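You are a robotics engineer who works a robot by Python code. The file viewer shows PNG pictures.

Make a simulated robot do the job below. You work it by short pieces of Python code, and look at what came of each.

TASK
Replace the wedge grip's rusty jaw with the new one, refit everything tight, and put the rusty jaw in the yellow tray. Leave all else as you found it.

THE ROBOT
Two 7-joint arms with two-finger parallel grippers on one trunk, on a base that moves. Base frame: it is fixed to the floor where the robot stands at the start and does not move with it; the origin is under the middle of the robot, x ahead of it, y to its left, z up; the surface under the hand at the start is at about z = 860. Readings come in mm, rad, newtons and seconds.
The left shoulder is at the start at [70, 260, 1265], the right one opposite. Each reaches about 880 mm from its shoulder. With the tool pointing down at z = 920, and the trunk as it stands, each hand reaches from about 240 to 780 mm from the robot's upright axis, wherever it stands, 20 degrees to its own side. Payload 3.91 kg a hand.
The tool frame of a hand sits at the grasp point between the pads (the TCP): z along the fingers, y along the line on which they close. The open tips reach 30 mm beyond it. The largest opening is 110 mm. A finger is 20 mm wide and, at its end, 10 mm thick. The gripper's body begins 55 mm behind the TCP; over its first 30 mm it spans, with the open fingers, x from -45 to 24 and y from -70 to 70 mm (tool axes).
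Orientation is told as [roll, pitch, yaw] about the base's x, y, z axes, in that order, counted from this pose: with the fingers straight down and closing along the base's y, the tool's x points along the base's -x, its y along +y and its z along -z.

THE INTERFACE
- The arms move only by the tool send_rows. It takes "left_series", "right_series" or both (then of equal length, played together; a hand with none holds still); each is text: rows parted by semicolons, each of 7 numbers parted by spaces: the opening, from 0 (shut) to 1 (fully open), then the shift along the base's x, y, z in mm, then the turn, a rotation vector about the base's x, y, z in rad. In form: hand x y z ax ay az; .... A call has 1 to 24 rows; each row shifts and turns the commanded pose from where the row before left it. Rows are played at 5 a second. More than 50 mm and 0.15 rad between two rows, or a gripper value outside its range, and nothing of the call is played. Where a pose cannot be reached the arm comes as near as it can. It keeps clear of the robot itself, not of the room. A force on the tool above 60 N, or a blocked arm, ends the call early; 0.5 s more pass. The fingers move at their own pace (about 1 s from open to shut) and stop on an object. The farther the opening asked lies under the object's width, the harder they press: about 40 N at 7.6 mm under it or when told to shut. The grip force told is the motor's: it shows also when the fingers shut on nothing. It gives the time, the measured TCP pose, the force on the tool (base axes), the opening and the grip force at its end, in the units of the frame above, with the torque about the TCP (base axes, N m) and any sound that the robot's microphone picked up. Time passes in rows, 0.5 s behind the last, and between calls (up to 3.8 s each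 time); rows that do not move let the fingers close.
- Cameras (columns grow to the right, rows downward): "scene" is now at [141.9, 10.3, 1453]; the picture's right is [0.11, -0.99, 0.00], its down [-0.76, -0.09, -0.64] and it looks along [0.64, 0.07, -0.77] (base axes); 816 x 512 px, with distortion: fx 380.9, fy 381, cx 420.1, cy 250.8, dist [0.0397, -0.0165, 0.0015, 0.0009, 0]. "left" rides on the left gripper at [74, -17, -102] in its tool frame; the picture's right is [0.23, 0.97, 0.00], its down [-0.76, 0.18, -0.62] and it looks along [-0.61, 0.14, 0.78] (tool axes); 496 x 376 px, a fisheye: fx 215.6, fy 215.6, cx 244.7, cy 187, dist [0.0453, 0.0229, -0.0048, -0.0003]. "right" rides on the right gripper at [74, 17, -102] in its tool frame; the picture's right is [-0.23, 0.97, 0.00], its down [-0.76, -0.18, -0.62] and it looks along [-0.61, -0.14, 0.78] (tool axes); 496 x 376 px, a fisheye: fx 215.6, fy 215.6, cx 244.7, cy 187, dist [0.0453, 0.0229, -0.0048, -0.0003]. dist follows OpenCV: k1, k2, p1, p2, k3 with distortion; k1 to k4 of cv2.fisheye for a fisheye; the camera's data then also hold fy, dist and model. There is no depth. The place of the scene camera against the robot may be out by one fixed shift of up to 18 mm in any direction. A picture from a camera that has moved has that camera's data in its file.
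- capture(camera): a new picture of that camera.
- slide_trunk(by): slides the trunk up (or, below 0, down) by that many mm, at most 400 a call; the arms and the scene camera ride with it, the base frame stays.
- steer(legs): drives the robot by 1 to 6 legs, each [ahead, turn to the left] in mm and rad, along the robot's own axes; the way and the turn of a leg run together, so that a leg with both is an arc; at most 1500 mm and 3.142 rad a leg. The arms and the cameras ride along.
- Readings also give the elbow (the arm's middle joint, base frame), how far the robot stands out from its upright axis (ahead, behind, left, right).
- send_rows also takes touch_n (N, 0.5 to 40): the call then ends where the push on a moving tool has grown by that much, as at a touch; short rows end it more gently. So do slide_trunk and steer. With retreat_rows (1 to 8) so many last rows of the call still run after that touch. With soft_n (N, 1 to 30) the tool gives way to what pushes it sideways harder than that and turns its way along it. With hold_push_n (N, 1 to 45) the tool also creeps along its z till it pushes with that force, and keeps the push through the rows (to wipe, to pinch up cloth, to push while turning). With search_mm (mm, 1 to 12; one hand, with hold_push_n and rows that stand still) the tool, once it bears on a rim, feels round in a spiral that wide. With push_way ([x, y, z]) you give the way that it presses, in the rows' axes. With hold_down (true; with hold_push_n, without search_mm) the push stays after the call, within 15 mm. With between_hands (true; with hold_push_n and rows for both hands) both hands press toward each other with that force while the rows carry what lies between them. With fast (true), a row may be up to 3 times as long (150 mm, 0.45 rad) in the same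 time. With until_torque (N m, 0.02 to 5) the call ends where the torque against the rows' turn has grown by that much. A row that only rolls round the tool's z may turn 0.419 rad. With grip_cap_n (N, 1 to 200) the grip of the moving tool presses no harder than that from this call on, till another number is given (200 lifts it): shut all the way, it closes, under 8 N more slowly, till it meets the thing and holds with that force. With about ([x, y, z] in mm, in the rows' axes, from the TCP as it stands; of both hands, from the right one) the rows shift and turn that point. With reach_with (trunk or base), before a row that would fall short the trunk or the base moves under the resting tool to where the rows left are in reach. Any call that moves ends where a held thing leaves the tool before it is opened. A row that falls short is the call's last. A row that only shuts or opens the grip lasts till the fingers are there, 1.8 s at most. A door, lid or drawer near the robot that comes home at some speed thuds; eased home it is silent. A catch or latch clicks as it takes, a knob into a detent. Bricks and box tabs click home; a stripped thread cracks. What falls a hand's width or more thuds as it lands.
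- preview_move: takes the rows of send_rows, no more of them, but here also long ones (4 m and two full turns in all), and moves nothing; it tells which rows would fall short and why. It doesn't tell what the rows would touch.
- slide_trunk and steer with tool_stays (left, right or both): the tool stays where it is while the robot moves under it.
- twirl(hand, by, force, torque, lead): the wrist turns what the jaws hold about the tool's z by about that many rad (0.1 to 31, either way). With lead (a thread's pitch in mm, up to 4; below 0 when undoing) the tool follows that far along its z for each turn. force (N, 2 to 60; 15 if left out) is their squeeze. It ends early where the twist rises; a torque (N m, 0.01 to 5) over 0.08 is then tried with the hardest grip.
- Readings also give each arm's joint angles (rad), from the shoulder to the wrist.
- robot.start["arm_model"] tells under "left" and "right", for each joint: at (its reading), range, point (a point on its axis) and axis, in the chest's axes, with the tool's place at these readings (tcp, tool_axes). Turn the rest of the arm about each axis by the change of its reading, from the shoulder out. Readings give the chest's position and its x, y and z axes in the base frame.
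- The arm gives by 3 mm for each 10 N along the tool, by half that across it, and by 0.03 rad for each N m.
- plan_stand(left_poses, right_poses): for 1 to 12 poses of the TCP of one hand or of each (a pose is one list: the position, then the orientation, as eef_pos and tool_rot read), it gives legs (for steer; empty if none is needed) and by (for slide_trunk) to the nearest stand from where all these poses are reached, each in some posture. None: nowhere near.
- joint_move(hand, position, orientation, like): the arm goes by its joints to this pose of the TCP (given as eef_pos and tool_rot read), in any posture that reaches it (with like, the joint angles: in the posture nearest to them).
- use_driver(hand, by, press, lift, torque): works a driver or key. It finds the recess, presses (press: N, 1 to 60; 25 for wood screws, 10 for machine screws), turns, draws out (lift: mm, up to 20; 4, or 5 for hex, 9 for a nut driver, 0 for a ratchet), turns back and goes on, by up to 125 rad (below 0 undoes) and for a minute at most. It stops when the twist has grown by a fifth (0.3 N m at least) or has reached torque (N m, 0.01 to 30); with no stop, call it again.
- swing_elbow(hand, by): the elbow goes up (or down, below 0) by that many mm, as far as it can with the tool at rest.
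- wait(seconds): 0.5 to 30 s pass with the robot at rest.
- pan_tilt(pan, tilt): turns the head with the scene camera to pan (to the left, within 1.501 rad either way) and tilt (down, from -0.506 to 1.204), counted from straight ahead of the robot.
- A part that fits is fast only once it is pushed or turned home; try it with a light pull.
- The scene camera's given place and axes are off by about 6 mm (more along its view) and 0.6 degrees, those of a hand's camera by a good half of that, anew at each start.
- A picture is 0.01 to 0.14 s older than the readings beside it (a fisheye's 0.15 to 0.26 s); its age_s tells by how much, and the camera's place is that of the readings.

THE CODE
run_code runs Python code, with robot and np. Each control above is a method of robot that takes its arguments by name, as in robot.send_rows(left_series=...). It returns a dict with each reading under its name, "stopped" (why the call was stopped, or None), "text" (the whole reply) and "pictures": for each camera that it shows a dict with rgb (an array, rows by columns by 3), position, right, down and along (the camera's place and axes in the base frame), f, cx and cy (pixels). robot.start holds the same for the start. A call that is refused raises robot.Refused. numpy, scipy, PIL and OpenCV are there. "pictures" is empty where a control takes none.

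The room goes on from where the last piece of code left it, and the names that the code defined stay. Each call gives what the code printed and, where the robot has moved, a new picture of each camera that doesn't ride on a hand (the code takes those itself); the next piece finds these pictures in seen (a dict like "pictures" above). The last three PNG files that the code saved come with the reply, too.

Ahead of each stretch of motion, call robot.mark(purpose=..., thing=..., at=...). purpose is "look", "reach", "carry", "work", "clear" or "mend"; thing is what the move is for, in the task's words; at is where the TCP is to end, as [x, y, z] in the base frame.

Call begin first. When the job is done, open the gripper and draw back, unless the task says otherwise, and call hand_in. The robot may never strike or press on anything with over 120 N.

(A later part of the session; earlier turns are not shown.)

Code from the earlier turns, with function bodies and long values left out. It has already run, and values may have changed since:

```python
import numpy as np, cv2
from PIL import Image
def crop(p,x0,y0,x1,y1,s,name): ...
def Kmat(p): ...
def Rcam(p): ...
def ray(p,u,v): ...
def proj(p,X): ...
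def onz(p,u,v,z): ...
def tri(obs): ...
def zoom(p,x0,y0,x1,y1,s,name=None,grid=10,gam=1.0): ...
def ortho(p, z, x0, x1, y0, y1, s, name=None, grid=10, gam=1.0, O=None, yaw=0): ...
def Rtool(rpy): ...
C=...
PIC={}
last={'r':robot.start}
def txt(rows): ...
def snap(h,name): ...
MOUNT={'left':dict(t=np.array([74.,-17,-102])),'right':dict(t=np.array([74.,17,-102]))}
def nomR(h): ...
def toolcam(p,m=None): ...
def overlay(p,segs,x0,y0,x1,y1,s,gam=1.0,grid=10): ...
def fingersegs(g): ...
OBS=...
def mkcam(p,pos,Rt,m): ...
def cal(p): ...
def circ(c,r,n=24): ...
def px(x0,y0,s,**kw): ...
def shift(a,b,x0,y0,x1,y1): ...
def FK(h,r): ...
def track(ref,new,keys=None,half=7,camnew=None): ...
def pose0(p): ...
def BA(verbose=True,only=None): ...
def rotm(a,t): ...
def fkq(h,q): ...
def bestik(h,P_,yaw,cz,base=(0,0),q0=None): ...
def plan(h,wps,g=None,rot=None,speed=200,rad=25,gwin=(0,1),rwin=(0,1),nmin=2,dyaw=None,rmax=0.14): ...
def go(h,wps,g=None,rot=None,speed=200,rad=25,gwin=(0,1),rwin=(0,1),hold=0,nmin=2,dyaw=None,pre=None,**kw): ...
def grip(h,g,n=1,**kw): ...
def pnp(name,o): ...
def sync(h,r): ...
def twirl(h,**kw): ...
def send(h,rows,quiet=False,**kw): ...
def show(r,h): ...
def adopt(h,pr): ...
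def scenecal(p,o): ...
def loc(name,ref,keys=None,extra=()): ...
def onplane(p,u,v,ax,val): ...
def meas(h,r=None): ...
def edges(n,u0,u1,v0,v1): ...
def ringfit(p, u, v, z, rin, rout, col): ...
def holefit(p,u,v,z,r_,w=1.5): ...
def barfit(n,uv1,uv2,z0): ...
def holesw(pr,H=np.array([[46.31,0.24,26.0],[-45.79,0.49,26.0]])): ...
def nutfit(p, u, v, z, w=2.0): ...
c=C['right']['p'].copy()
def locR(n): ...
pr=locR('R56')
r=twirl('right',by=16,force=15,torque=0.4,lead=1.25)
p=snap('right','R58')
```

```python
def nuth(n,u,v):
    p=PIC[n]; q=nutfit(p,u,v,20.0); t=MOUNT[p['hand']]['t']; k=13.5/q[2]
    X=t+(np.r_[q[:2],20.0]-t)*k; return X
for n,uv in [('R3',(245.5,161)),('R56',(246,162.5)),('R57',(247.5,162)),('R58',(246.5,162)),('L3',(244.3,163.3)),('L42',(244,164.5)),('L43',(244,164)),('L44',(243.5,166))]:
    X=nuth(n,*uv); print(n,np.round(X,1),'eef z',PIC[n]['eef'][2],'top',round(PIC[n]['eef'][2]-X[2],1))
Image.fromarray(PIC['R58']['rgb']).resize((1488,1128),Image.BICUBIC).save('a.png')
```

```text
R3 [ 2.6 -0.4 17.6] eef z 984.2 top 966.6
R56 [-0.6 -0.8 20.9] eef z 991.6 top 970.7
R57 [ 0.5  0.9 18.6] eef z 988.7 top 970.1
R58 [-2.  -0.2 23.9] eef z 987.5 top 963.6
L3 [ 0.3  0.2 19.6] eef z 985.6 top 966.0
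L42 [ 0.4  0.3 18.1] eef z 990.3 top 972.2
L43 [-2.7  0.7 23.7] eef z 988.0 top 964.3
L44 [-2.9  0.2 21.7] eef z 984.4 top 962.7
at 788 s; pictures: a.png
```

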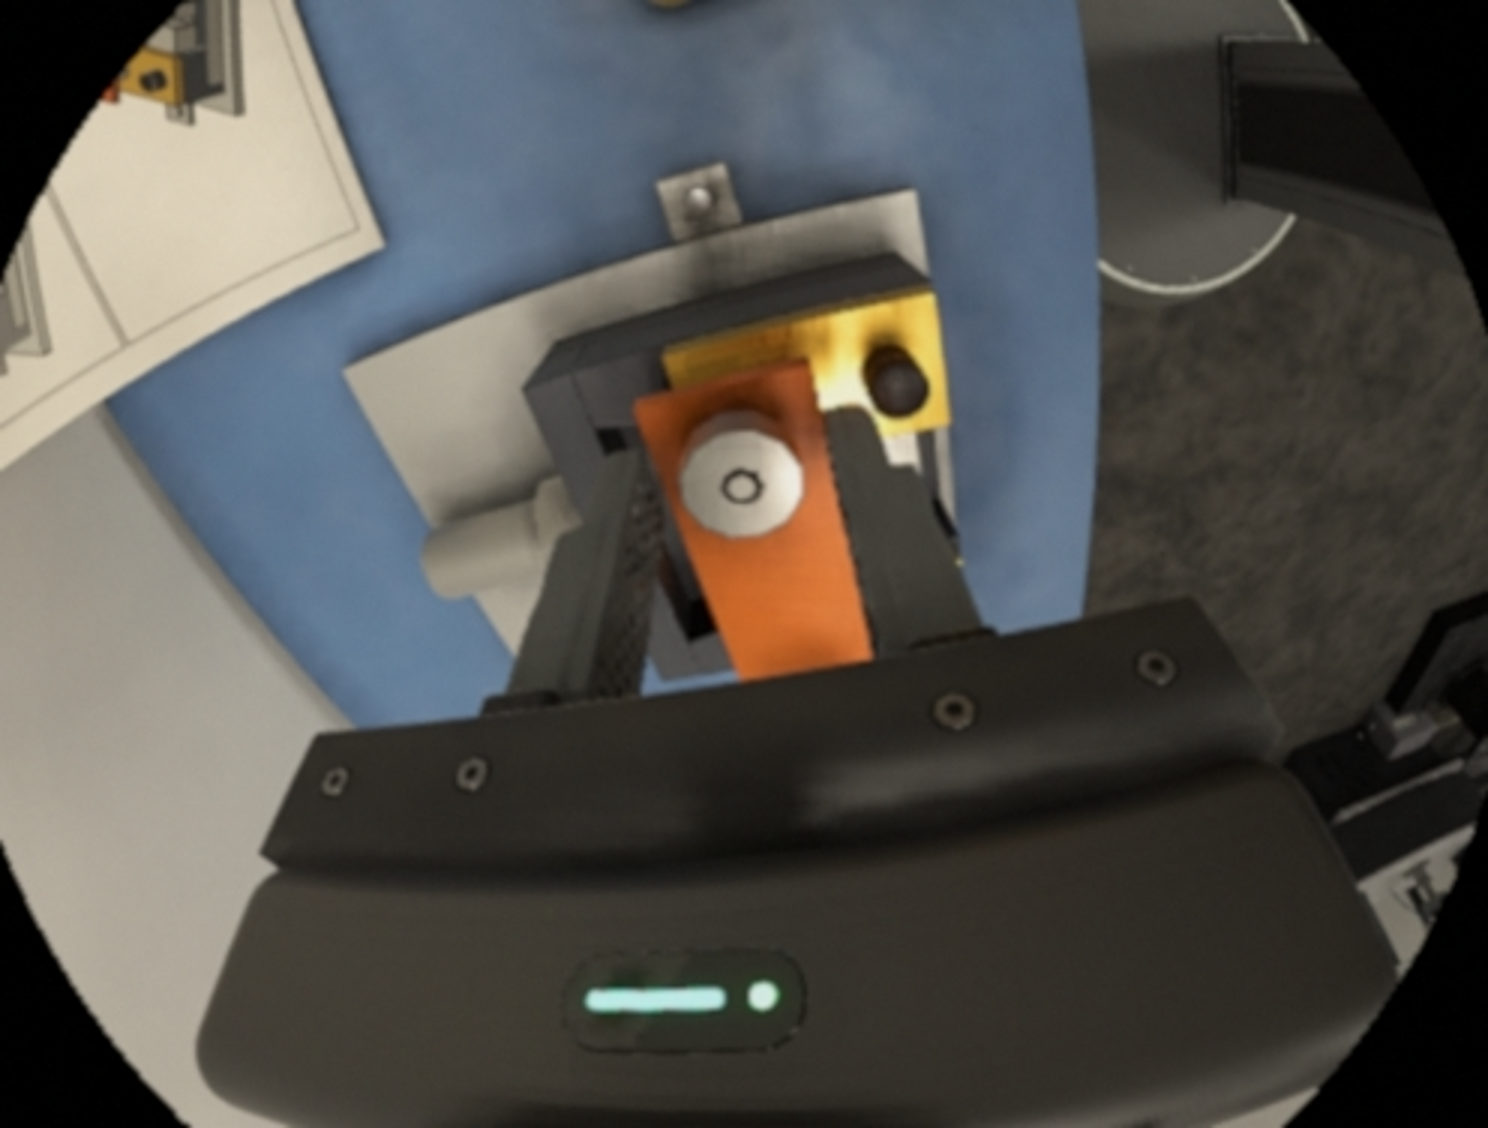

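```python
r=last['r']; print(r['left_elbow'],r['right_elbow'],r['stands out'])
rows=plan('right',[[654.2,-24.3,1028],[580,-220,1045]],60,None,200,25,(0.3,0.8))
pv=robot.preview_move(right_series=txt(rows)); print(pv['text'][:300])
```

```text
[426.1, 444.4, 1370.8] [478.7, -179.8, 1289.9] [672.0, 284.0, 523.0, 324.0]
every row is in reach
at 788 s; pictures: scene
```

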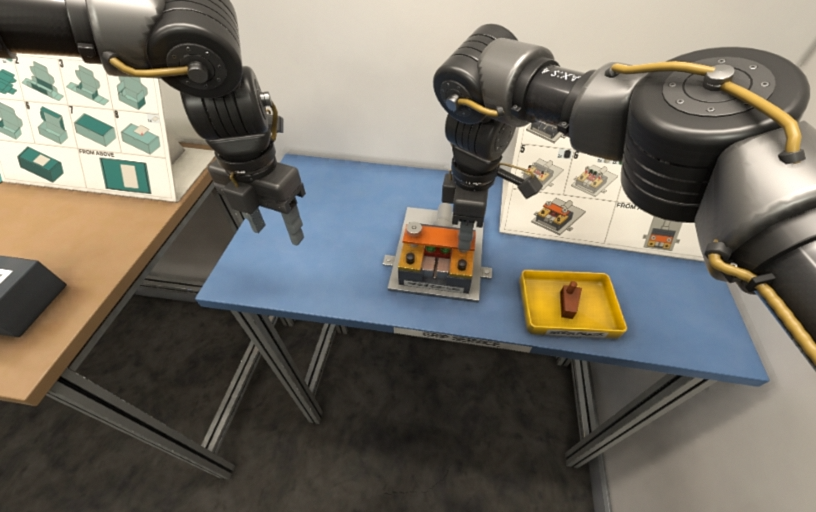

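```python
robot.mark(purpose='clear',thing='right thumb nut',at=[615,-200,1060])
r=go('right',[[654.2,-24.3,1035],[615,-200,1060]],g=60,rad=25,gwin=(0.3,0.8),hold=1)
print(r['right_elbow'],r['stands out'])
s=snap('scene','S6'); snap('right','R59'); snap('left','L45')
for k in ['S0','S1','S6']: print(k,PIC[k]['position'],PIC[k]['along'])
Image.fromarray(np.hstack([zoom(PIC['S1'],370,190,510,320,7,grid=0),zoom(s,370,190,510,320,7,grid=0)])).save('a.png')
Image.fromarray(np.vstack([PIC['S0']['rgb'],s['rgb']])).resize((1224,1536),Image.BICUBIC).save('b.png')
Image.fromarray(np.hstack([PIC['L45']['rgb'],PIC['R59']['rgb']])).resize((1984,752),Image.BICUBIC).save('c.png')
```

```text
right t 789.9  pos [615.1, -201.1, 1059.7] fk [ 614.5 -202.3 1060.7] cmd [ 615. -200. 1060.] rot [0.0, 0.01, 1.526] F [0.2, 0.0, 0.5] Fm None T [-0.01, 0.02, 0.0] gap 59.3 gf 0.2
[453.3, -369.6, 1382.0] [632.0, 284.0, 523.0, 449.0]
S0 [ 141.9   10.3 1453. ] [ 0.6372  0.0715 -0.7674]
S1 [ 141.9   10.4 1453.5] [ 0.6371  0.0714 -0.7674]
S6 [ 181.1   10.1 1457.2] [ 0.6373  0.0717 -0.7673]
at 790 s; pictures: scene, a.png, b.png, c.png
```

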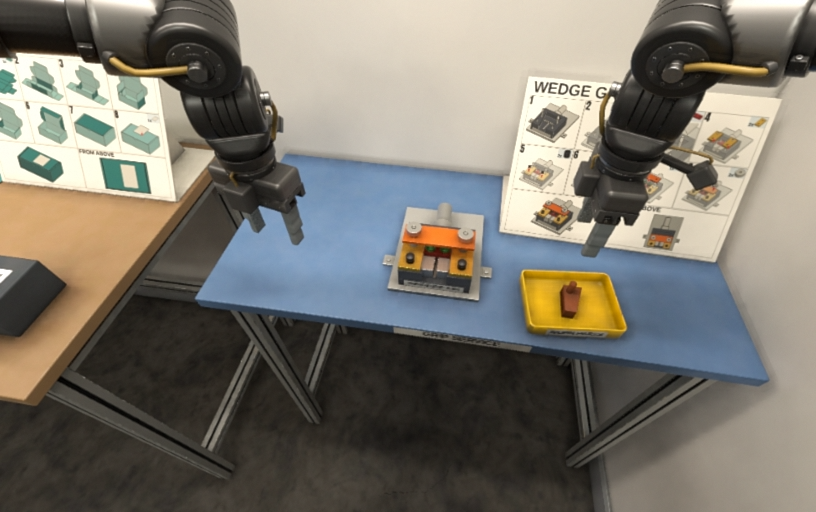

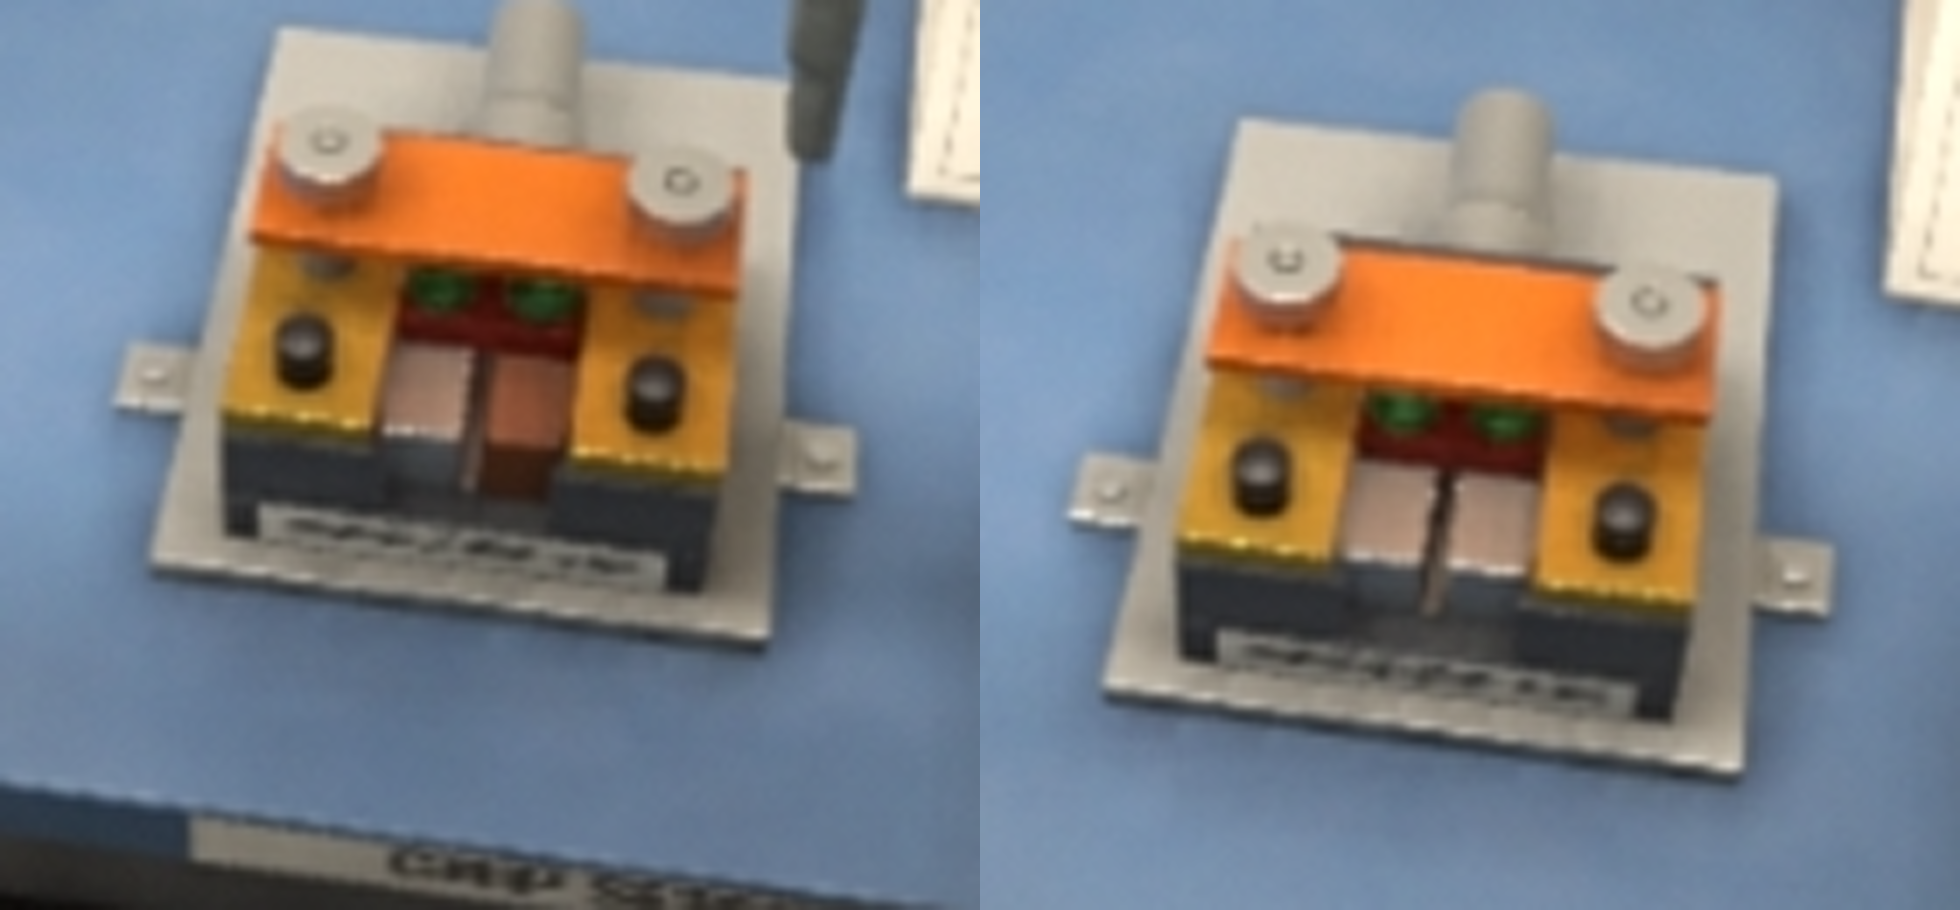

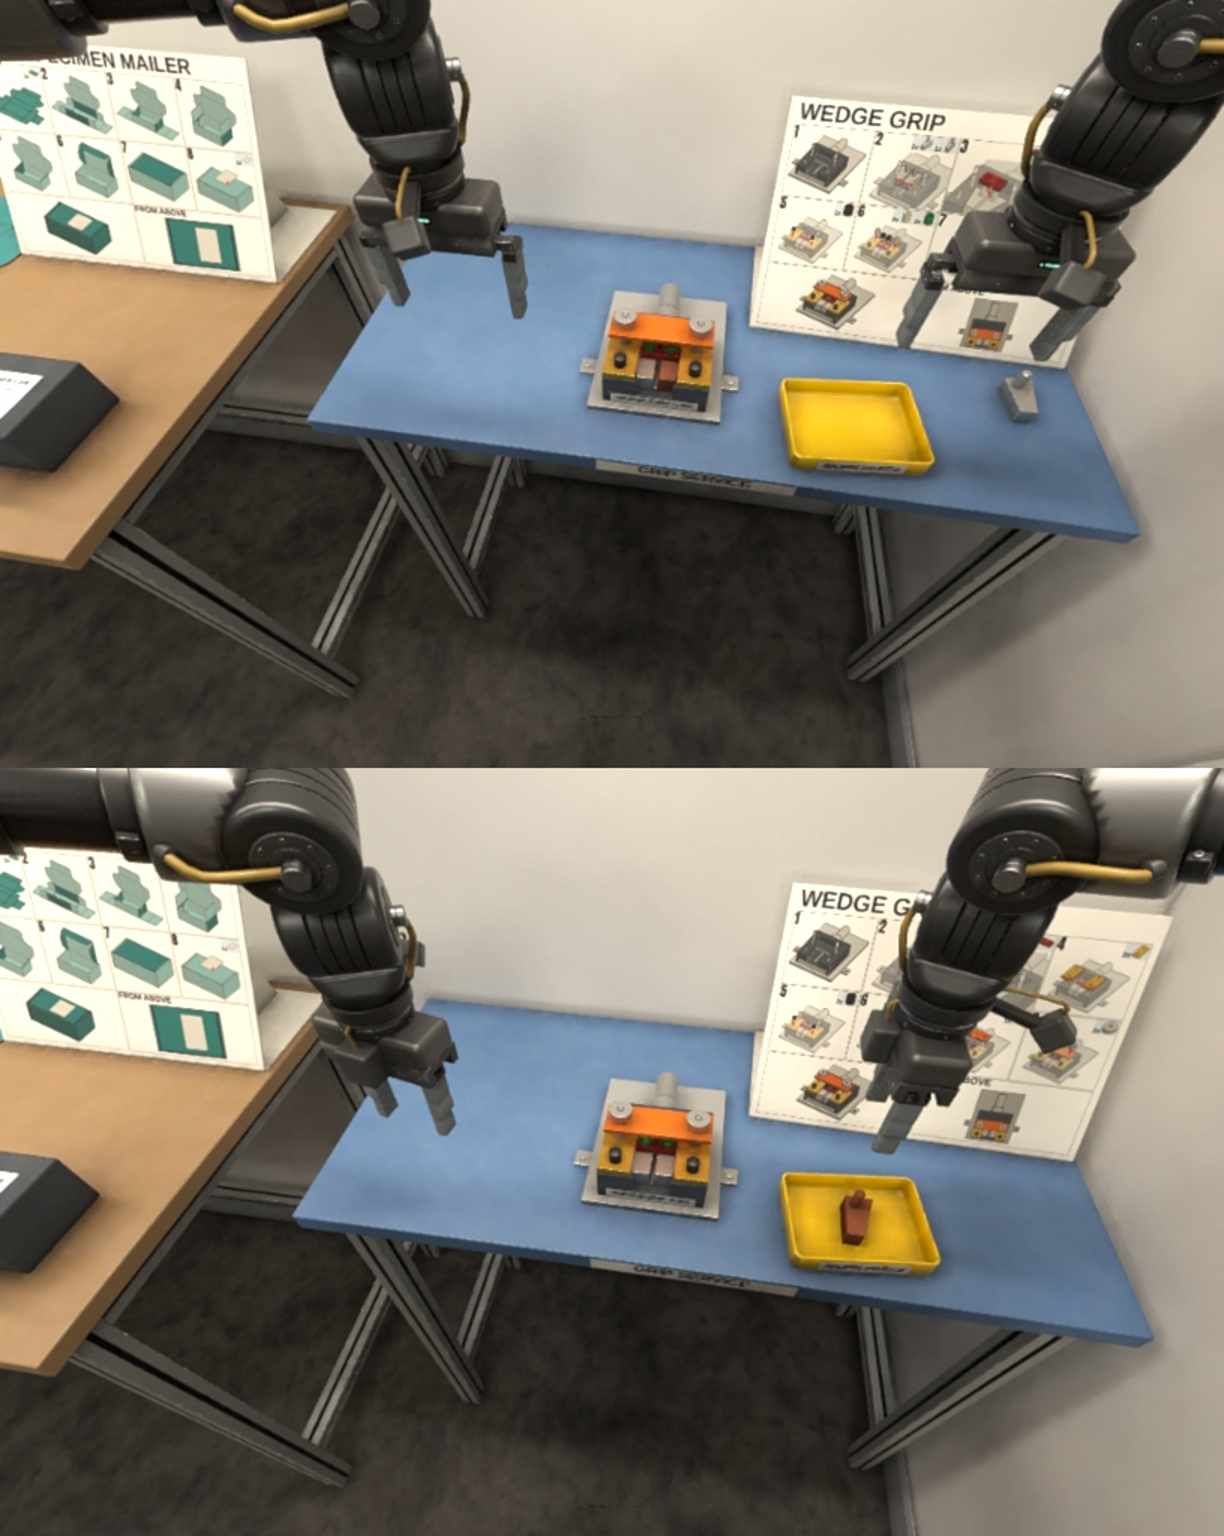

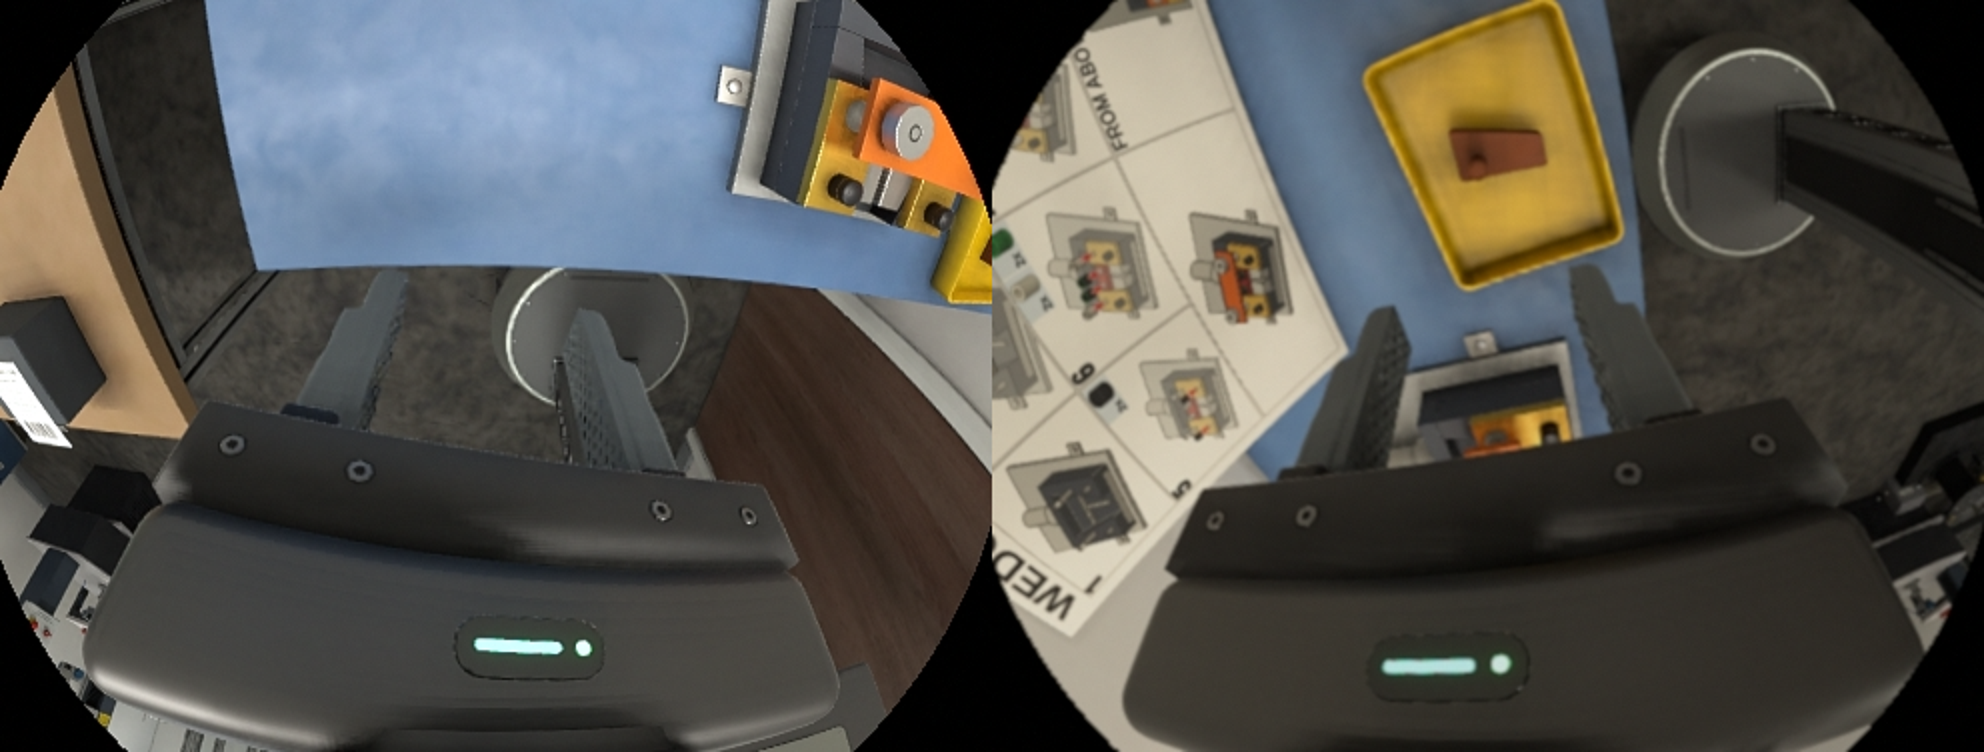

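Request:
hand_in()

```text
Handed in.
```

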